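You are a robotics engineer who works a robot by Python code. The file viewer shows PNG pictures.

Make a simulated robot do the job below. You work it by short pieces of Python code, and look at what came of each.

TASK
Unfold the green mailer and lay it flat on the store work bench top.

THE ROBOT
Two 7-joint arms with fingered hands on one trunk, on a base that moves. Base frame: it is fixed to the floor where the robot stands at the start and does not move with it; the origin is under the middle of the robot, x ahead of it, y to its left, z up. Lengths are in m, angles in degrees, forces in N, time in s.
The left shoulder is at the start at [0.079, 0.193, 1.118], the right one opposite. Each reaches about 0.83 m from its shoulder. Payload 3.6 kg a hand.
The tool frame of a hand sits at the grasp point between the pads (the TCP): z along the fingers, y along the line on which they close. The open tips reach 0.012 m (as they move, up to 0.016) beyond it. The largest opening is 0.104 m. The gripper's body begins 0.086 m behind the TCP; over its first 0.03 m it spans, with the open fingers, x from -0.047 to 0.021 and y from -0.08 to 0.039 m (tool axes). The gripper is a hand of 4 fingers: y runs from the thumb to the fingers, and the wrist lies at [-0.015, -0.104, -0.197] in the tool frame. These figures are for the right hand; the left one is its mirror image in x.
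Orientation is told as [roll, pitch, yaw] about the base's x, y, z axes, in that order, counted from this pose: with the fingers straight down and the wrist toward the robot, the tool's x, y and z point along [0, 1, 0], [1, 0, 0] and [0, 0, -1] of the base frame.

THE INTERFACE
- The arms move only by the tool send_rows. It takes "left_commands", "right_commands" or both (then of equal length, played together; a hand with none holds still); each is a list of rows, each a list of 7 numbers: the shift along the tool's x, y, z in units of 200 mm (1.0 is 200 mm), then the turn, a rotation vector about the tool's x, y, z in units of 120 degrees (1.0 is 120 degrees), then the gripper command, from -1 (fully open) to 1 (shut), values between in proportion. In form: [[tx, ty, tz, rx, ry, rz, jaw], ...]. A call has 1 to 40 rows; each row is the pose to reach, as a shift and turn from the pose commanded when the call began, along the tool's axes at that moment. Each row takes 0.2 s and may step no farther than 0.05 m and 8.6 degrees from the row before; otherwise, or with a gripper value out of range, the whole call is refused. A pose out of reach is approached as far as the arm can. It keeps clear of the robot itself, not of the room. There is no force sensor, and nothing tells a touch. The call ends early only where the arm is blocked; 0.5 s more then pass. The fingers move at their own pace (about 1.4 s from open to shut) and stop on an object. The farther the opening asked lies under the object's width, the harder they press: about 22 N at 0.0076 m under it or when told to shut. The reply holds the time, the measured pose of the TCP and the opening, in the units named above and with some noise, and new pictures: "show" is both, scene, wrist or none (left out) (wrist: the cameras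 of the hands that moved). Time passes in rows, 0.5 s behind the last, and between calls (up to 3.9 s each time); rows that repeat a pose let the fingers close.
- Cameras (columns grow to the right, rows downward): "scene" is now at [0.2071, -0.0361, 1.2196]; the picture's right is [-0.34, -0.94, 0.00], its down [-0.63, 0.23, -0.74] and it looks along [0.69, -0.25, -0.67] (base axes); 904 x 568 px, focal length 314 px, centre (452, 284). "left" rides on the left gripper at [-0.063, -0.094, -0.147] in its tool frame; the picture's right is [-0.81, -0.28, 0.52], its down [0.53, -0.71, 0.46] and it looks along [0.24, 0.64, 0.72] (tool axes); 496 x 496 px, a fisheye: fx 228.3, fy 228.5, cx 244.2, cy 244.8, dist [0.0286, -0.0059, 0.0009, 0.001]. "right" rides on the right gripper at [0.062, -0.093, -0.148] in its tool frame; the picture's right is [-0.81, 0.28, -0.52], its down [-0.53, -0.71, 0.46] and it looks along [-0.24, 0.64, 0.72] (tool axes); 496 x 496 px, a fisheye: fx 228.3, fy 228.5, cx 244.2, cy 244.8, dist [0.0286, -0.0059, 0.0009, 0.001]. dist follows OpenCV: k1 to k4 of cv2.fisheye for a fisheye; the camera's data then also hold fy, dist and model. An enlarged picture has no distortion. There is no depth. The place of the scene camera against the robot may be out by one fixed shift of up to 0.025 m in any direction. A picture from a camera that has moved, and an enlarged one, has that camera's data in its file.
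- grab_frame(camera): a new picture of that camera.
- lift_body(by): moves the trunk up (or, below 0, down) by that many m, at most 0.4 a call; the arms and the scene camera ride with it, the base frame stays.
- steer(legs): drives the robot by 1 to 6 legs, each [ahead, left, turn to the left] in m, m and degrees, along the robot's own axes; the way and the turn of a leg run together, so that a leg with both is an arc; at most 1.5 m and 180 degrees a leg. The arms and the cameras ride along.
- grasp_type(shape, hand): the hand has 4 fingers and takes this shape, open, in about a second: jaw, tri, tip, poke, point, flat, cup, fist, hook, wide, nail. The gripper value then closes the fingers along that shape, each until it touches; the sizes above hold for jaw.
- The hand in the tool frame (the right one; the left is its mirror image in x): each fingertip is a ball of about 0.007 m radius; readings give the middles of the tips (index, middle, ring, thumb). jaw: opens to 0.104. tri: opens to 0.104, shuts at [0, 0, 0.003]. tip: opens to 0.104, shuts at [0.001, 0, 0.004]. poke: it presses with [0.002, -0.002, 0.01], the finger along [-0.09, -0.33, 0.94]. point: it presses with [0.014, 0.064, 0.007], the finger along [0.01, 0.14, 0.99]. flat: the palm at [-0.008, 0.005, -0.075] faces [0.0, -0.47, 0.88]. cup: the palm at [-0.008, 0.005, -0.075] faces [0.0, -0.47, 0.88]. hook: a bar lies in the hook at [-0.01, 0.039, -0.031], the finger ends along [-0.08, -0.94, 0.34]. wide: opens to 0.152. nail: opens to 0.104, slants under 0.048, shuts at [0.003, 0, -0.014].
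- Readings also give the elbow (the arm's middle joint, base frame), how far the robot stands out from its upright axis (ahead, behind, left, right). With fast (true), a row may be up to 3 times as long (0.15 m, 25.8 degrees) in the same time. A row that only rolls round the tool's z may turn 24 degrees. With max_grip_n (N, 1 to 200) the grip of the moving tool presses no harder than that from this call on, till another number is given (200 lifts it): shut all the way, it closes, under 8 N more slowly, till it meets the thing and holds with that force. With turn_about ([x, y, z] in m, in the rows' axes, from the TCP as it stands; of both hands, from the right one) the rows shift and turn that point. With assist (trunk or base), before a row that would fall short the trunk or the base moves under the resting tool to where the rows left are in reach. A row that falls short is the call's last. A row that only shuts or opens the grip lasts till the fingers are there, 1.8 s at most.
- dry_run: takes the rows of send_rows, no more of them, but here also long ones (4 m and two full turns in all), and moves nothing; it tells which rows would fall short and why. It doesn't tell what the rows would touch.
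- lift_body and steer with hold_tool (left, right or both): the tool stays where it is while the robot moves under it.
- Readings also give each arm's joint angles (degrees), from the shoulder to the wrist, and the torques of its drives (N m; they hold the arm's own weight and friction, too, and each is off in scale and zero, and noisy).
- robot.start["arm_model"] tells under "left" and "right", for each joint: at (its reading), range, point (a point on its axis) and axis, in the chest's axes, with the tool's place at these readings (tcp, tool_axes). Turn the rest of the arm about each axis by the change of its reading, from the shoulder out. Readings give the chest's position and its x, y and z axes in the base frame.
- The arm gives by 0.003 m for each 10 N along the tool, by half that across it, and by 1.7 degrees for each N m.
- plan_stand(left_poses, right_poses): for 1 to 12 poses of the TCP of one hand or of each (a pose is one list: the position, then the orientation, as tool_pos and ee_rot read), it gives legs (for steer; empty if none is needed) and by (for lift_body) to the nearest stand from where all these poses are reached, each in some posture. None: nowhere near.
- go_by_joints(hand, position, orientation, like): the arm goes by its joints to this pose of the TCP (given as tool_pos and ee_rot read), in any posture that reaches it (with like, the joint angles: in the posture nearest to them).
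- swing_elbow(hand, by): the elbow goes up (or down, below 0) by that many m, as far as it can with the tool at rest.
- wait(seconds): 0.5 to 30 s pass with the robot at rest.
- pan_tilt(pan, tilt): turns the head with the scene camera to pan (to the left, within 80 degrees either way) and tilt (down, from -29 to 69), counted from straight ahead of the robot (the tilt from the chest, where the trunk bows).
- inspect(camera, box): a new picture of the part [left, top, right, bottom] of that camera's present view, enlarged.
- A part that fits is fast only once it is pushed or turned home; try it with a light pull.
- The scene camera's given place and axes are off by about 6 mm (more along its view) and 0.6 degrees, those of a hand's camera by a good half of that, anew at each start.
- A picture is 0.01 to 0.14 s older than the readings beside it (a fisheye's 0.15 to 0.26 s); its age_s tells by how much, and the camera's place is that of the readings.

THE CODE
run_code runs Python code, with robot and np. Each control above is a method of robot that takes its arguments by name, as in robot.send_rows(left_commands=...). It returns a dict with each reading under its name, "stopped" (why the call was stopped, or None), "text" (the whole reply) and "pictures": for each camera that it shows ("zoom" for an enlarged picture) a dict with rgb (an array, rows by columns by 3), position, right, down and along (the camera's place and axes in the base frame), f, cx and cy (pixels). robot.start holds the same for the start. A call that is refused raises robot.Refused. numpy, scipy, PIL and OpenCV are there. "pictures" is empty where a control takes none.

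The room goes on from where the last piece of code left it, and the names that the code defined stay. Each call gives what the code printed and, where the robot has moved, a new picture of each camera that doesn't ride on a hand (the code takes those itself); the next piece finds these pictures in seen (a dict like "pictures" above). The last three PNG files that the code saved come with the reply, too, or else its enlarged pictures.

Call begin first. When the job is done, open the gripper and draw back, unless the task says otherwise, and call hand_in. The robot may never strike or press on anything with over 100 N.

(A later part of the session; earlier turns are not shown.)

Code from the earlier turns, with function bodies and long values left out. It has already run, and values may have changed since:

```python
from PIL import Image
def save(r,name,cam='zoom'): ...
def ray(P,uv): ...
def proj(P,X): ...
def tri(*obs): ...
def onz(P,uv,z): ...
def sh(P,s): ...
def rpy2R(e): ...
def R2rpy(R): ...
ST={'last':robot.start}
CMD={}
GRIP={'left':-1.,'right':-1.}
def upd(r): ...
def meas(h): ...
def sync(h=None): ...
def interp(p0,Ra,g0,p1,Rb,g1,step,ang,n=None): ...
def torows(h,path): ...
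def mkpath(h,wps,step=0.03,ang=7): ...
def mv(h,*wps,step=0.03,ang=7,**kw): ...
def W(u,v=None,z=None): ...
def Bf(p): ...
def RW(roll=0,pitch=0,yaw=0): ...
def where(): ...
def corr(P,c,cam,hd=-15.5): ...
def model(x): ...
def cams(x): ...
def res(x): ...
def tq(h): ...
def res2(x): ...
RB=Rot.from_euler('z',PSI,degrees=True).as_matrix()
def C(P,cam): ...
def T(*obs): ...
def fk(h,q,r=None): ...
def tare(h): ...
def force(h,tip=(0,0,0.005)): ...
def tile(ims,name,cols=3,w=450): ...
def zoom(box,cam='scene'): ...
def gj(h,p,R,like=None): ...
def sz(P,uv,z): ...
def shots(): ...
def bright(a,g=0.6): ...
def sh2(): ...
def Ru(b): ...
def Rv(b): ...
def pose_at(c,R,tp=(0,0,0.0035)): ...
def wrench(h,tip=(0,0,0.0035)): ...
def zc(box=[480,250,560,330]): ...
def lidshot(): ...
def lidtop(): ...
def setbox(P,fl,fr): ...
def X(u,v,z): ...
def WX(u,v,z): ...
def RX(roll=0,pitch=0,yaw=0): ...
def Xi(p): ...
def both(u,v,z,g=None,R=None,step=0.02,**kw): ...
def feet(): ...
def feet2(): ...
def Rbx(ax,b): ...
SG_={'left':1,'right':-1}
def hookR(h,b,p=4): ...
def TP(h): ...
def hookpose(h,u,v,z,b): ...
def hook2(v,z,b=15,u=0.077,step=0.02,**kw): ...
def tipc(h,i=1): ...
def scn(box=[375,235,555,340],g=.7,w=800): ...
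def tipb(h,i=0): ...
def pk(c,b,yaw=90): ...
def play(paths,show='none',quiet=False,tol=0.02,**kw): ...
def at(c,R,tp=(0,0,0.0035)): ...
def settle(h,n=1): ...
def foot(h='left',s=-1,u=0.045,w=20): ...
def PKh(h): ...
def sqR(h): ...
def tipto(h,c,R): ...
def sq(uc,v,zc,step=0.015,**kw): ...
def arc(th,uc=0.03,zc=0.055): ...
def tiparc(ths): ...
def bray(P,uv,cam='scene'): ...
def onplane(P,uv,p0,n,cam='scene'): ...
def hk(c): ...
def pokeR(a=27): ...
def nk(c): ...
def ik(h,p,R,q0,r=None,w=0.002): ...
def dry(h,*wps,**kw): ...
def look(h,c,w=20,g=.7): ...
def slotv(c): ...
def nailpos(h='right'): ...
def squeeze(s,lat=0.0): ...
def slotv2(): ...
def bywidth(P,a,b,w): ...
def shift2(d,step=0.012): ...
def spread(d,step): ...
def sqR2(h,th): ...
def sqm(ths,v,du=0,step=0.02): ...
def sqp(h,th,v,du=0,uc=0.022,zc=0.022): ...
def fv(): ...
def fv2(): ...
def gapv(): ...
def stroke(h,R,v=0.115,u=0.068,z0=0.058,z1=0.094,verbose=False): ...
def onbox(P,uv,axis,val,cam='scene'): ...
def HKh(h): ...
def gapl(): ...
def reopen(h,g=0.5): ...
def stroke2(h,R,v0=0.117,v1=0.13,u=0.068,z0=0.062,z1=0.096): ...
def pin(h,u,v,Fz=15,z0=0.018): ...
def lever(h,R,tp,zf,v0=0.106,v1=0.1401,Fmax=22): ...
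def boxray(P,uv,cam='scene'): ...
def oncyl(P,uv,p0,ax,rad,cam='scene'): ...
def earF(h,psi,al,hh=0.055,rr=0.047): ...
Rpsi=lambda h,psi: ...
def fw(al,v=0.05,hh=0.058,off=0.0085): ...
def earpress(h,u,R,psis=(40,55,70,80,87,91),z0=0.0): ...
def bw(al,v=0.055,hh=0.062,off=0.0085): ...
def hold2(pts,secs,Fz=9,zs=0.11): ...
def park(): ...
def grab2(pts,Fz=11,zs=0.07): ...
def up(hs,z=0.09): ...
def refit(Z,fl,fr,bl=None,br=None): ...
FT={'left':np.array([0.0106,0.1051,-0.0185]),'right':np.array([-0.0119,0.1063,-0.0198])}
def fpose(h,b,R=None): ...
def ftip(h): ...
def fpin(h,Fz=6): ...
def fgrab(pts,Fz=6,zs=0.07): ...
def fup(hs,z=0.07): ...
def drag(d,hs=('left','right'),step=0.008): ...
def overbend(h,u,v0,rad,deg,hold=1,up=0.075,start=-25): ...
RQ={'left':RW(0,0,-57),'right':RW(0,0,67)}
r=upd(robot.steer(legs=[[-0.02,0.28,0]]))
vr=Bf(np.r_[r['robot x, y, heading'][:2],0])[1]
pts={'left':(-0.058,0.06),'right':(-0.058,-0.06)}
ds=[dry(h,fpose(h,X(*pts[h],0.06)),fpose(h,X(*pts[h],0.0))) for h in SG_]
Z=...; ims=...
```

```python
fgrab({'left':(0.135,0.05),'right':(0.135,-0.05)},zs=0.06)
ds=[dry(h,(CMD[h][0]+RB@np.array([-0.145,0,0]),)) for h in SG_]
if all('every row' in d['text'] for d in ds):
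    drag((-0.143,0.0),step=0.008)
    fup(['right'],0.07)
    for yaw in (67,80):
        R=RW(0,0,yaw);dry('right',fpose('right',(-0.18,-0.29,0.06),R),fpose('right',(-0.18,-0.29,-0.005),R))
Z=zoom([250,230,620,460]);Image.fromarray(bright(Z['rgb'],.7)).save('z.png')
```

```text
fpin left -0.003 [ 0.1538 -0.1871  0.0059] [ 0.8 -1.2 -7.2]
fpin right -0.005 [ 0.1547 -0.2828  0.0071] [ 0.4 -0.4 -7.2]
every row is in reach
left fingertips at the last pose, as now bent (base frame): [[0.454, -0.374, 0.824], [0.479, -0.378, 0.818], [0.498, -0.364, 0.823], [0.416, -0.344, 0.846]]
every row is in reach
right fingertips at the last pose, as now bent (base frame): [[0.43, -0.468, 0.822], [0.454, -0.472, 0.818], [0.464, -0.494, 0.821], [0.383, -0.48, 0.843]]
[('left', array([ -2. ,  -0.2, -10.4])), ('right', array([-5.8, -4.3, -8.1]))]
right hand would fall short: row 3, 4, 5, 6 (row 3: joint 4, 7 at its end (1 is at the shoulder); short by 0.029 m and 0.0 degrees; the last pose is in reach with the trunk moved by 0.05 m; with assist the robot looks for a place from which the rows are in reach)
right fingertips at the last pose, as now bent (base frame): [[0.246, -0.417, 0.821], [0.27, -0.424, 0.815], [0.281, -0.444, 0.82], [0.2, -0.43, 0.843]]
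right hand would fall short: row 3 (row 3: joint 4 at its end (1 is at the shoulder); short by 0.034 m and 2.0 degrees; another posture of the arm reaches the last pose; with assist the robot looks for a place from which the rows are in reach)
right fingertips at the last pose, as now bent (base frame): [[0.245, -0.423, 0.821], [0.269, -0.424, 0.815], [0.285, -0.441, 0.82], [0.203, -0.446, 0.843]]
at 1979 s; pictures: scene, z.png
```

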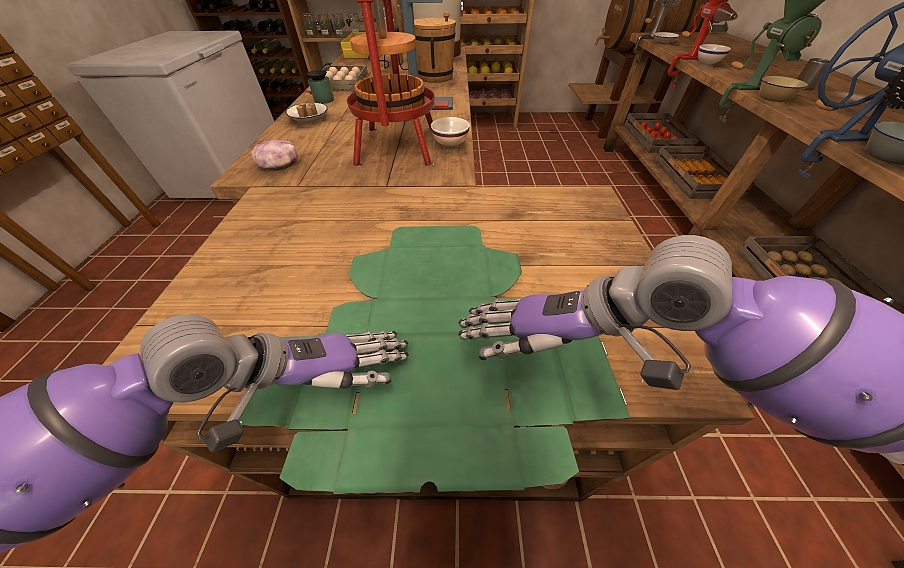

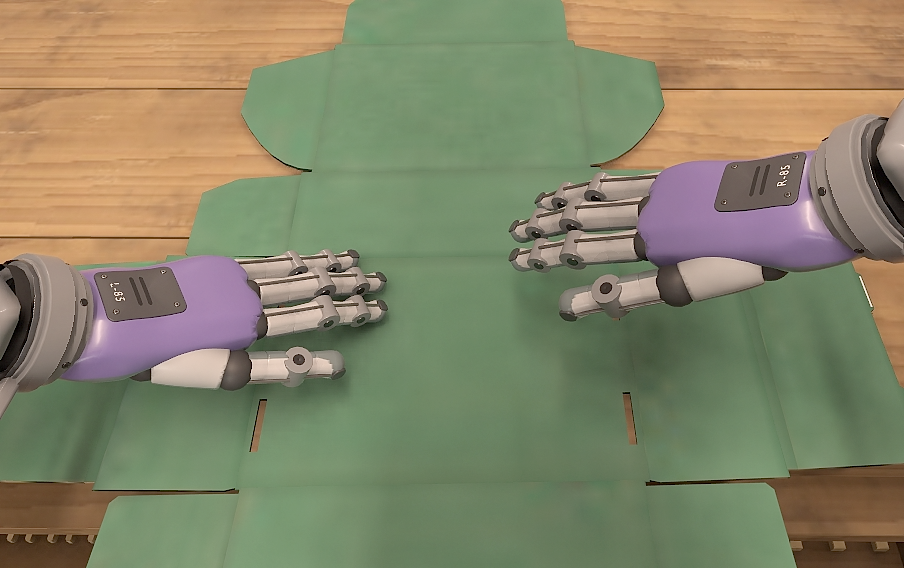

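```python
setbox(Z,(239,489),(646,482))
fup(['left'],0.08);fup(['right'],0.08)
r=upd(robot.steer(legs=[[-0.12,0,0]]));print(r['stopped'],r['robot x, y, heading']);sync()
Z=zoom([270,200,640,430]);Image.fromarray(bright(Z['rgb'],.7)).save('z0.png')
fgrab({'left':(0.11,0.06)},zs=0.06)
h='right';R=RW(0,0,72)
def fwp(a,rad=0.058,v=-0.06):
    a=np.radians(a);return X(0.001-rad*np.cos(a)-0.007*np.sin(a),v,0.002-rad*np.sin(a)+0.007*np.cos(a))
d=dry(h,fpose(h,fwp(-20)+[0,0,0.03],R),fpose(h,fwp(8),R))
if 'every row' in d['text']:
    mv(h,fpose(h,fwp(-20)+[0,0,0.03],R),quiet=True);settle(h)
    mv(h,fpose(h,fwp(-20),R),quiet=True,step=0.012);tare(h)
    mv(h,*[fpose(h,fwp(a),R) for a in (-10,0,4,8)],quiet=True,step=0.006)
    upd(robot.wait(seconds=25));print(tipc(h,1),force(h,FT[h]))
    ims=[look('left',X(-0.02,-0.02,0),60,.7)]
    mv(h,fpose(h,fwp(0)+[0,0,0.07],R),quiet=True,step=0.008)
    ims+=[look('left',X(-0.02,-0.02,0),60,.7)]
    tile(ims,'t.png',2,650)
    Z=zoom([270,200,640,430]);Image.fromarray(bright(Z['rgb'],.7)).save('z.png')
```

```text
[-0.1196 -0.2396  0.    ] 1.3007928910280053 0.23307547909791296
None [-0.1053, -0.2873, -15.6]
fpin left -0.001 [-0.0096 -0.1791  0.0074] [ 1.2 -1.5 -6.9]
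every row is in reach
right fingertips at the last pose, as now bent (base frame): [[0.246, -0.432, 0.827], [0.269, -0.436, 0.821], [0.283, -0.455, 0.826], [0.2, -0.448, 0.849]]
[-0.0577 -0.0583  0.003 ] [-0.2  0.4 -0.9]
at 2024 s; pictures: scene, z0.png, t.png, z.png
```

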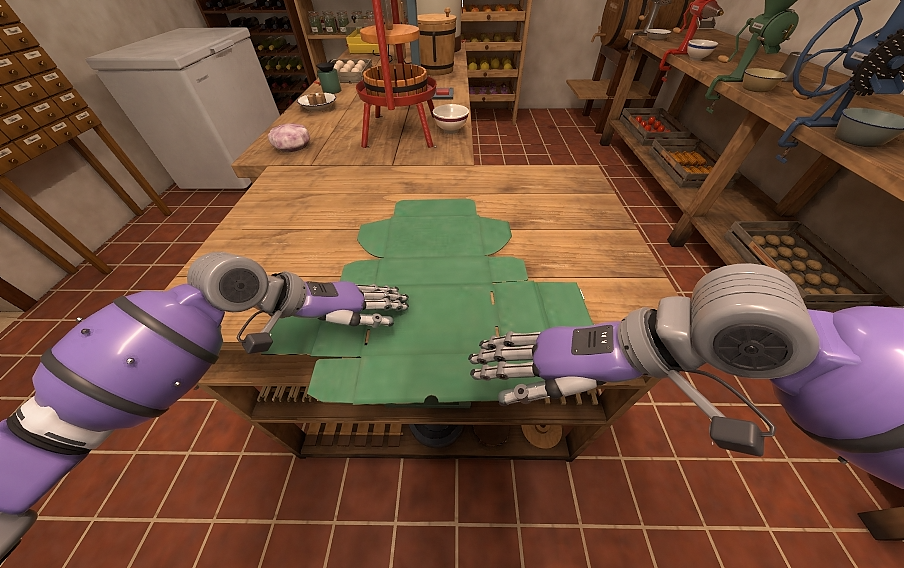

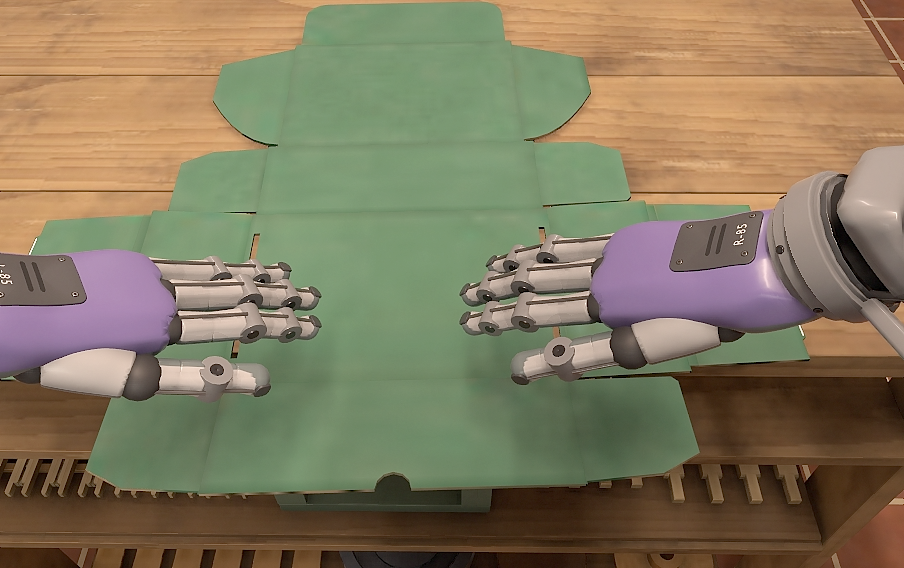

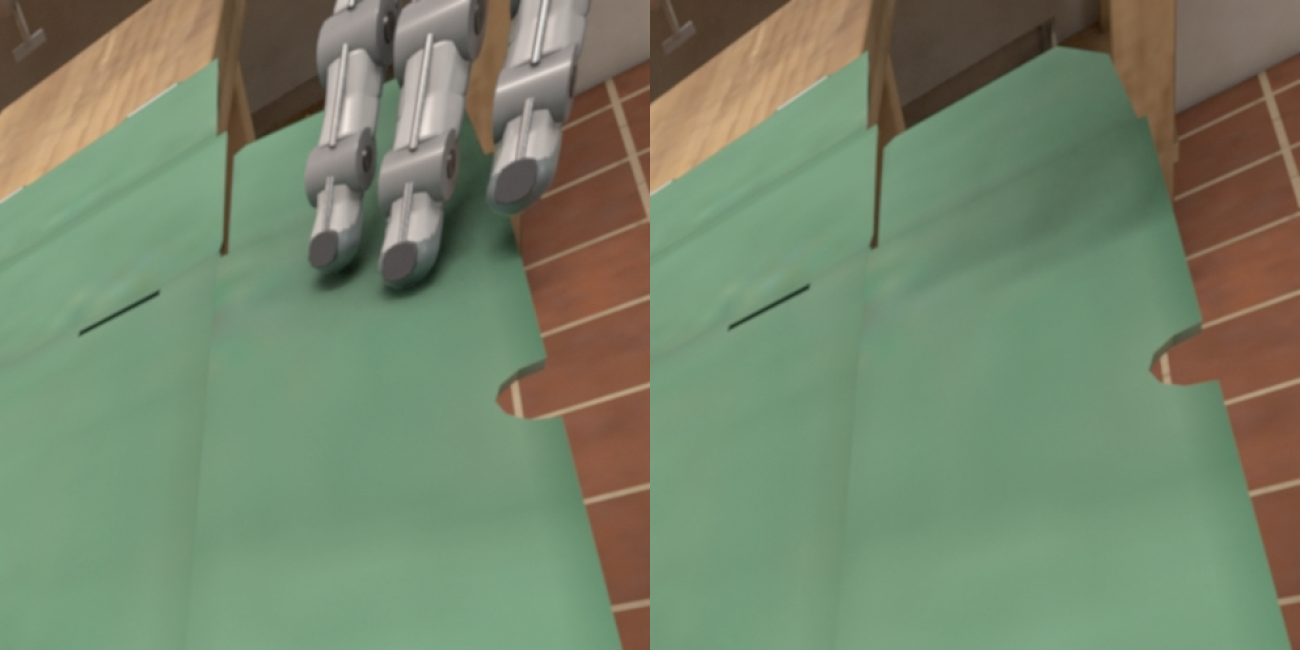

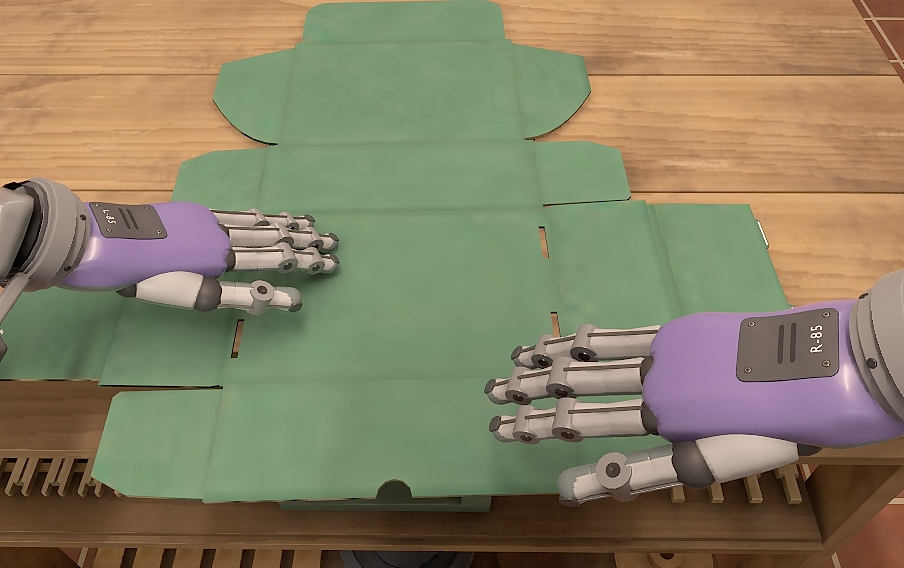

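```python
mv('right',fpose('right',X(0.11,-0.05,0.07),RQ['right']),quiet=True)
fgrab({'right':(0.11,-0.05)},zs=0.06)
ds=[dry(h,(CMD[h][0]+RB@np.array([0.145,0,0]),)) for h in SG_]
ims=[]
for k in range(3):
    drag((0.018,0.0),step=0.004)
    ims.append(bright(zoom([290,320,570,420])['rgb'],.7)[120:450])
Image.fromarray(np.vstack(ims)).save('z.png')
```

```text
fpin right -0.005 [-0.009  -0.2864  0.0073] [ 1.   1.2 -8.1]
every row is in reach
left fingertips at the last pose, as now bent (base frame): [[0.58, -0.403, 0.825], [0.605, -0.406, 0.819], [0.624, -0.392, 0.824], [0.542, -0.373, 0.847]]
every row is in reach
right fingertips at the last pose, as now bent (base frame): [[0.55, -0.508, 0.821], [0.574, -0.513, 0.817], [0.584, -0.535, 0.82], [0.503, -0.52, 0.843]]
[('left', array([ 4., -2., -9.])), ('right', array([ 2.7,  0.2, -9.1]))]
[('left', array([ 3.7, -2.2, -8.7])), ('right', array([ 2.9,  0.8, -9.2]))]
[('left', array([ 3.7, -0.8, -9.1])), ('right', array([ 2.6, -0. , -8.7]))]
at 2039 s; pictures: scene, z.png
```

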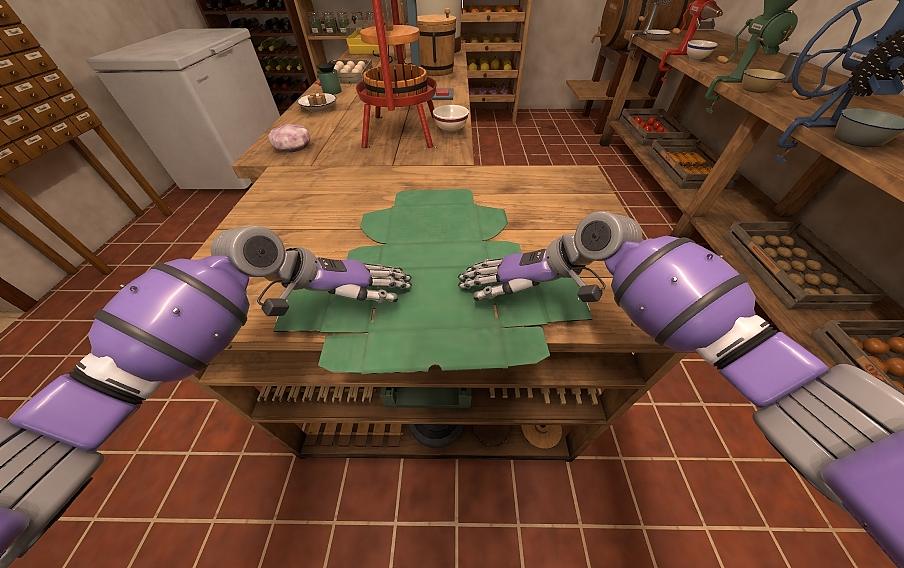

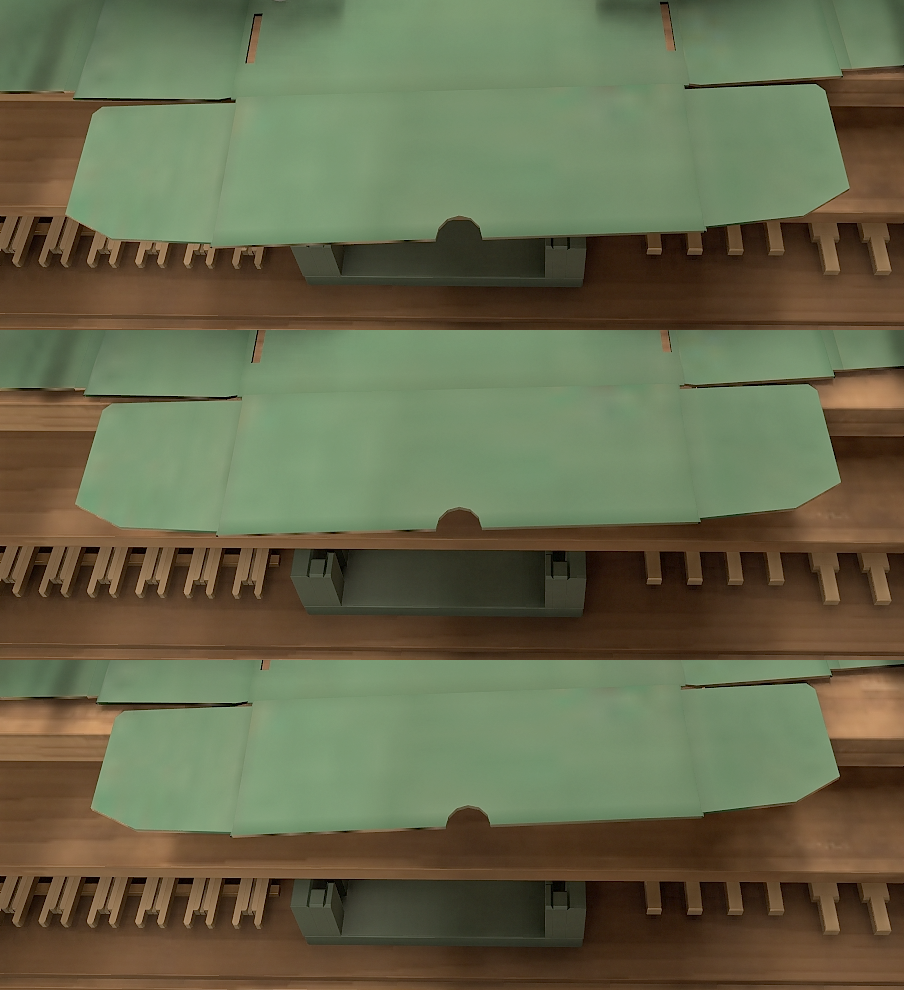

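```python
drag((0.08,0.0),step=0.008)
fup(['left','right'],0.07)
play({h:mkpath(h,[fpose(h,(-0.02,-0.24+SG_[h]*0.33,0.06))]) for h in SG_},quiet=True)
Z=zoom([270,150,600,360]);Image.fromarray(bright(Z['rgb'],.7)).save('z.png')
ims=[look('left',np.array([0.08,-0.2,0.0]),70,.7),look('right',np.array([0.08,-0.28,0.0]),70,.7)]
tile(ims,'t.png',2,700)
```

```text
[('left', array([ 3.3, -2.3, -8.5])), ('right', array([ 1.7,  1.2, -9.3]))]
at 2046 s; pictures: scene, z.png, t.png
```

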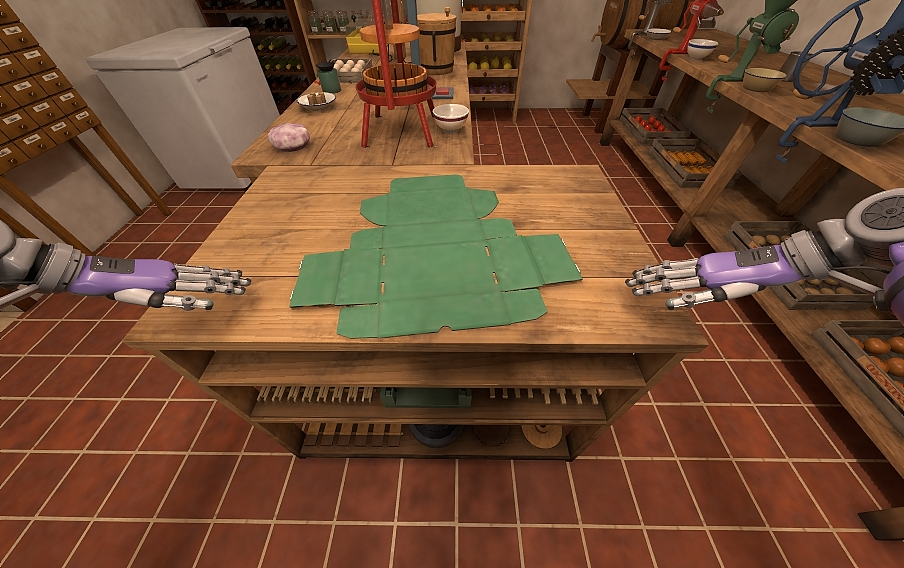

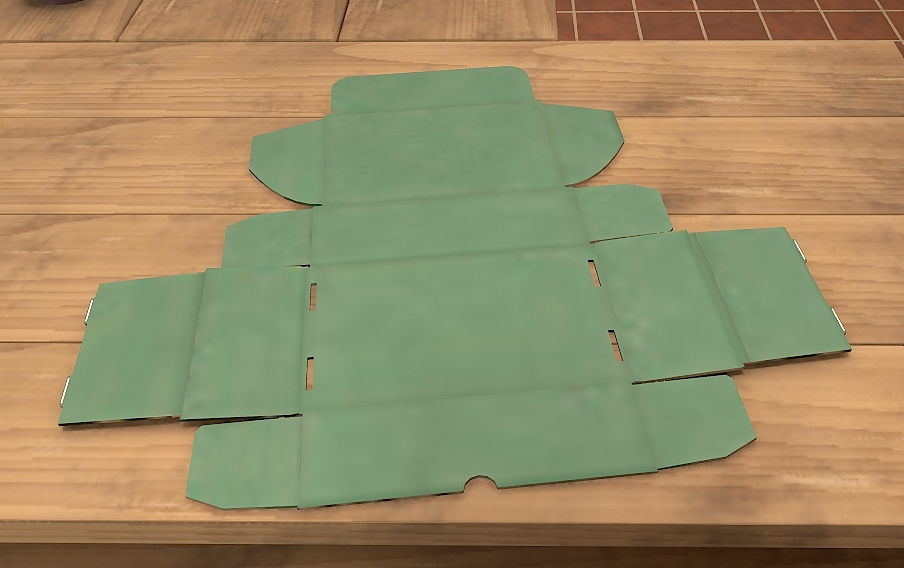

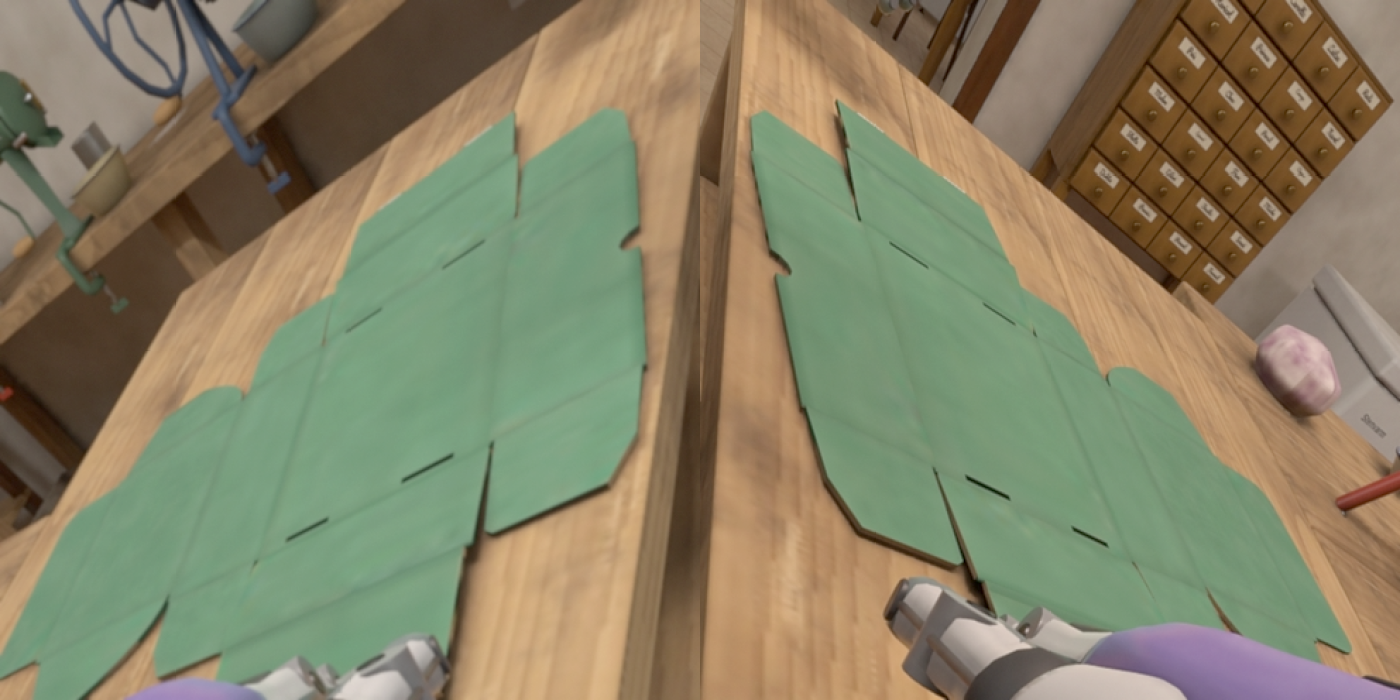

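```python
setbox(Z,(302,415),(633,382))
fgrab({'left':(0.09,0.09),'right':(0.09,-0.09)},zs=0.06)
play({'left':mkpath('left',[(CMD['left'][0]+RB@np.array([0.031,0,0]),)],0.004),'right':mkpath('right',[(CMD['right'][0]+RB@np.array([0.011,0,0]),)],0.0014)},quiet=True,tol=0.035)
fup(['left','right'],0.08)
play({h:mkpath(h,[fpose(h,(-0.06,-0.24+SG_[h]*0.30,0.16))]) for h in SG_},quiet=True)
Z=zoom([270,150,600,360]);Image.fromarray(bright(Z['rgb'],.7)).save('z.png')
```

```text
[-0.0034 -0.248   0.    ] 7.683918860628365 0.23394350058233496
fpin left -0.001 [ 0.0749 -0.15    0.0081] [ 0.7 -0.6 -6.2]
fpin right -0.003 [ 0.1002 -0.3246  0.0061] [ 0.3 -0.2 -6.2]
at 2069 s; pictures: scene, z.png
```

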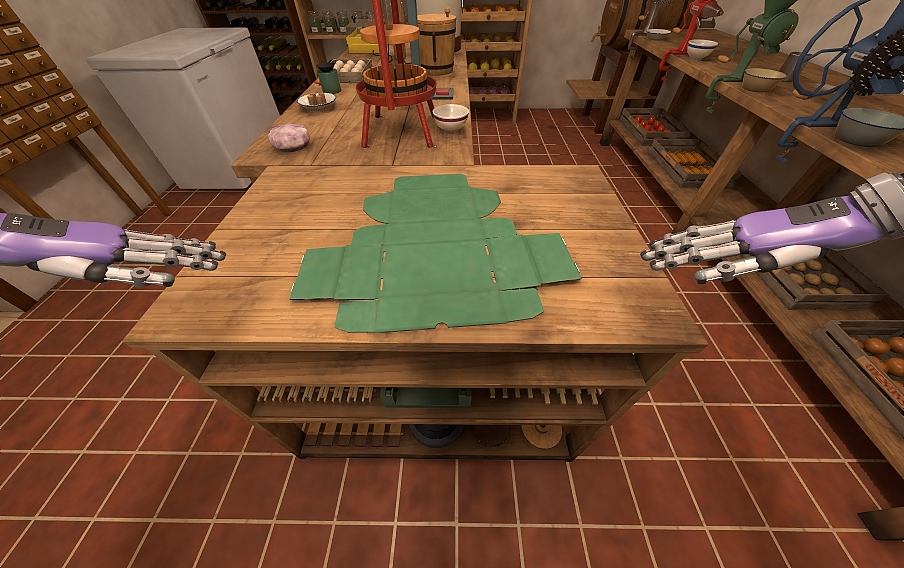

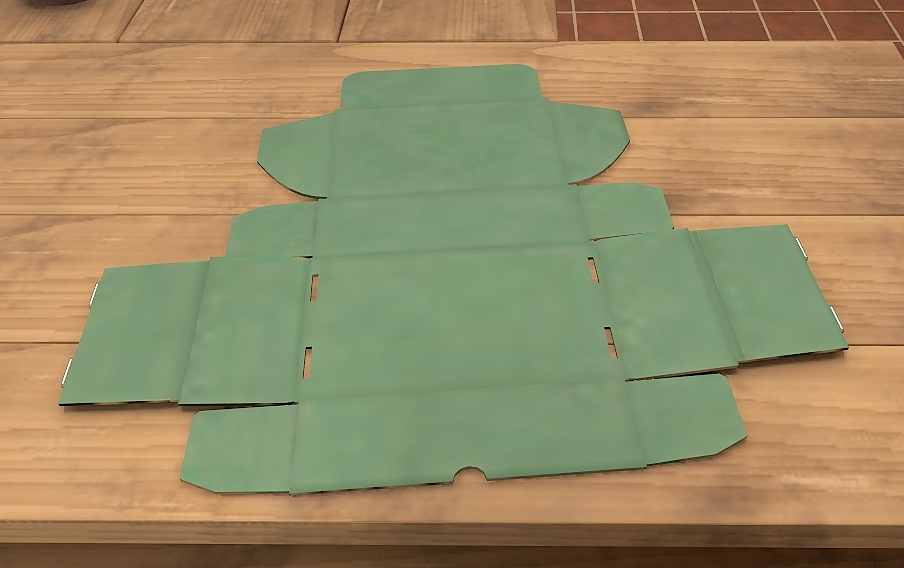

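```python
for h in SG_:
    upd(robot.grasp_type(shape='jaw',hand=h));GRIP[h]=-1
upd(robot.wait(seconds=20))
Z=zoom([270,150,600,360]);Image.fromarray(bright(Z['rgb'],.7)).save('z.png')
setbox(Z,(298,403),(626,380))
for n,uv,u in [('L tip',(60,404),0.0045),('L A',(179,403),0.0),('R tip',(848,348),0.0045),('R A',(738,364),0.0)]: print(n,onbox(Z,uv,0,u))
print('front',oncyl(Z,(290,492),(0.001,0,0.002),(0,1,0),0.078)[0],oncyl(Z,(647,465),(0.001,0,0.002),(0,1,0),0.078)[0])
print('nearest',sz(Z,(217,492),0.002),'edge',sz(Z,(217,521),0),'farthest',sz(Z,(520,65),0.002),'edge',sz(Z,(520,41),0))
where();print(ST['last']['left_finger_gap'],ST['last']['right_finger_gap'])
```

```text
[ 0.0032 -0.2432  0.    ] 5.5285927437420606 0.23300537352312364
L tip [0.0045 0.2766 0.0123]
L A [0.     0.1962 0.0099]
R tip [ 0.0045 -0.2775  0.0139]
R A [ 0.     -0.1964  0.01  ]
front [-0.077   0.1154  0.0047] [-0.077  -0.1154  0.0047]
nearest [-0.083  -0.0879  0.002 ] edge [-0.1032 -0.0922  0.    ] farthest [ 0.4595 -0.2863  0.002 ] edge [ 0.5162 -0.2867  0.    ]
left [-0.1261  0.1438  0.1398] [  0.2  -0.4 -56.8] elbow [-0.4519  0.2234  0.2753]
right [-0.1105 -0.6335  0.1406] [ 0.2  0.1 67.1] elbow [-0.4224 -0.7528  0.2946]
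0.0968 0.0945
at 2091 s; pictures: scene, z.png
```

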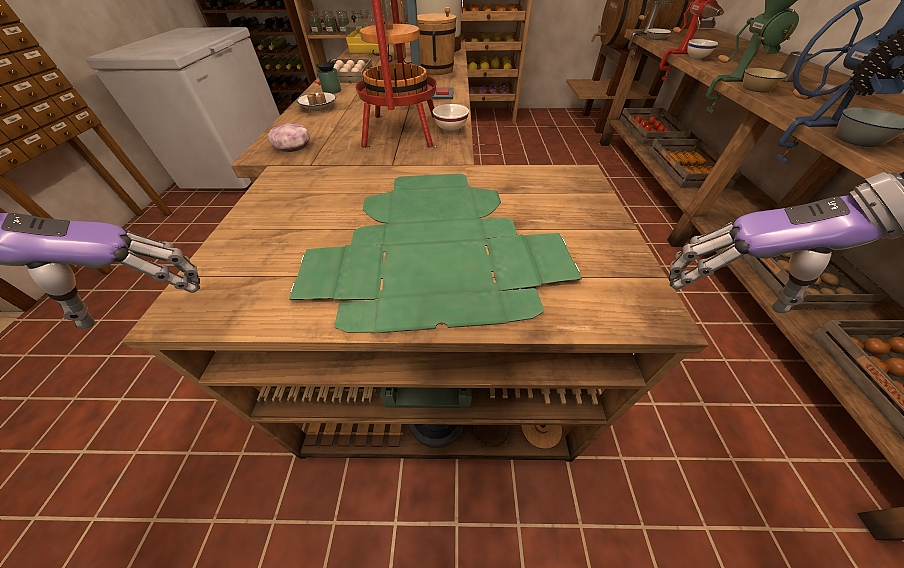

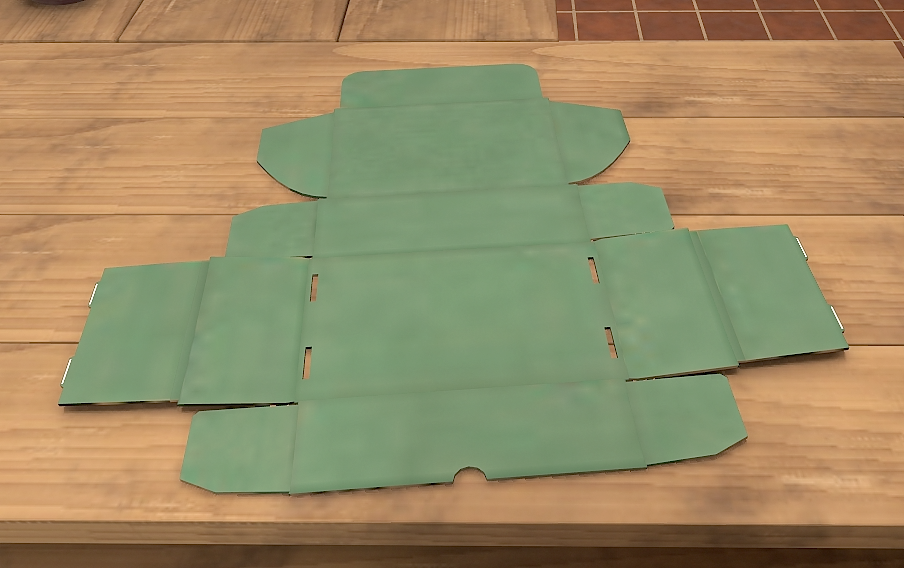

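Request:
hand_in()

```text
Handed in.
```

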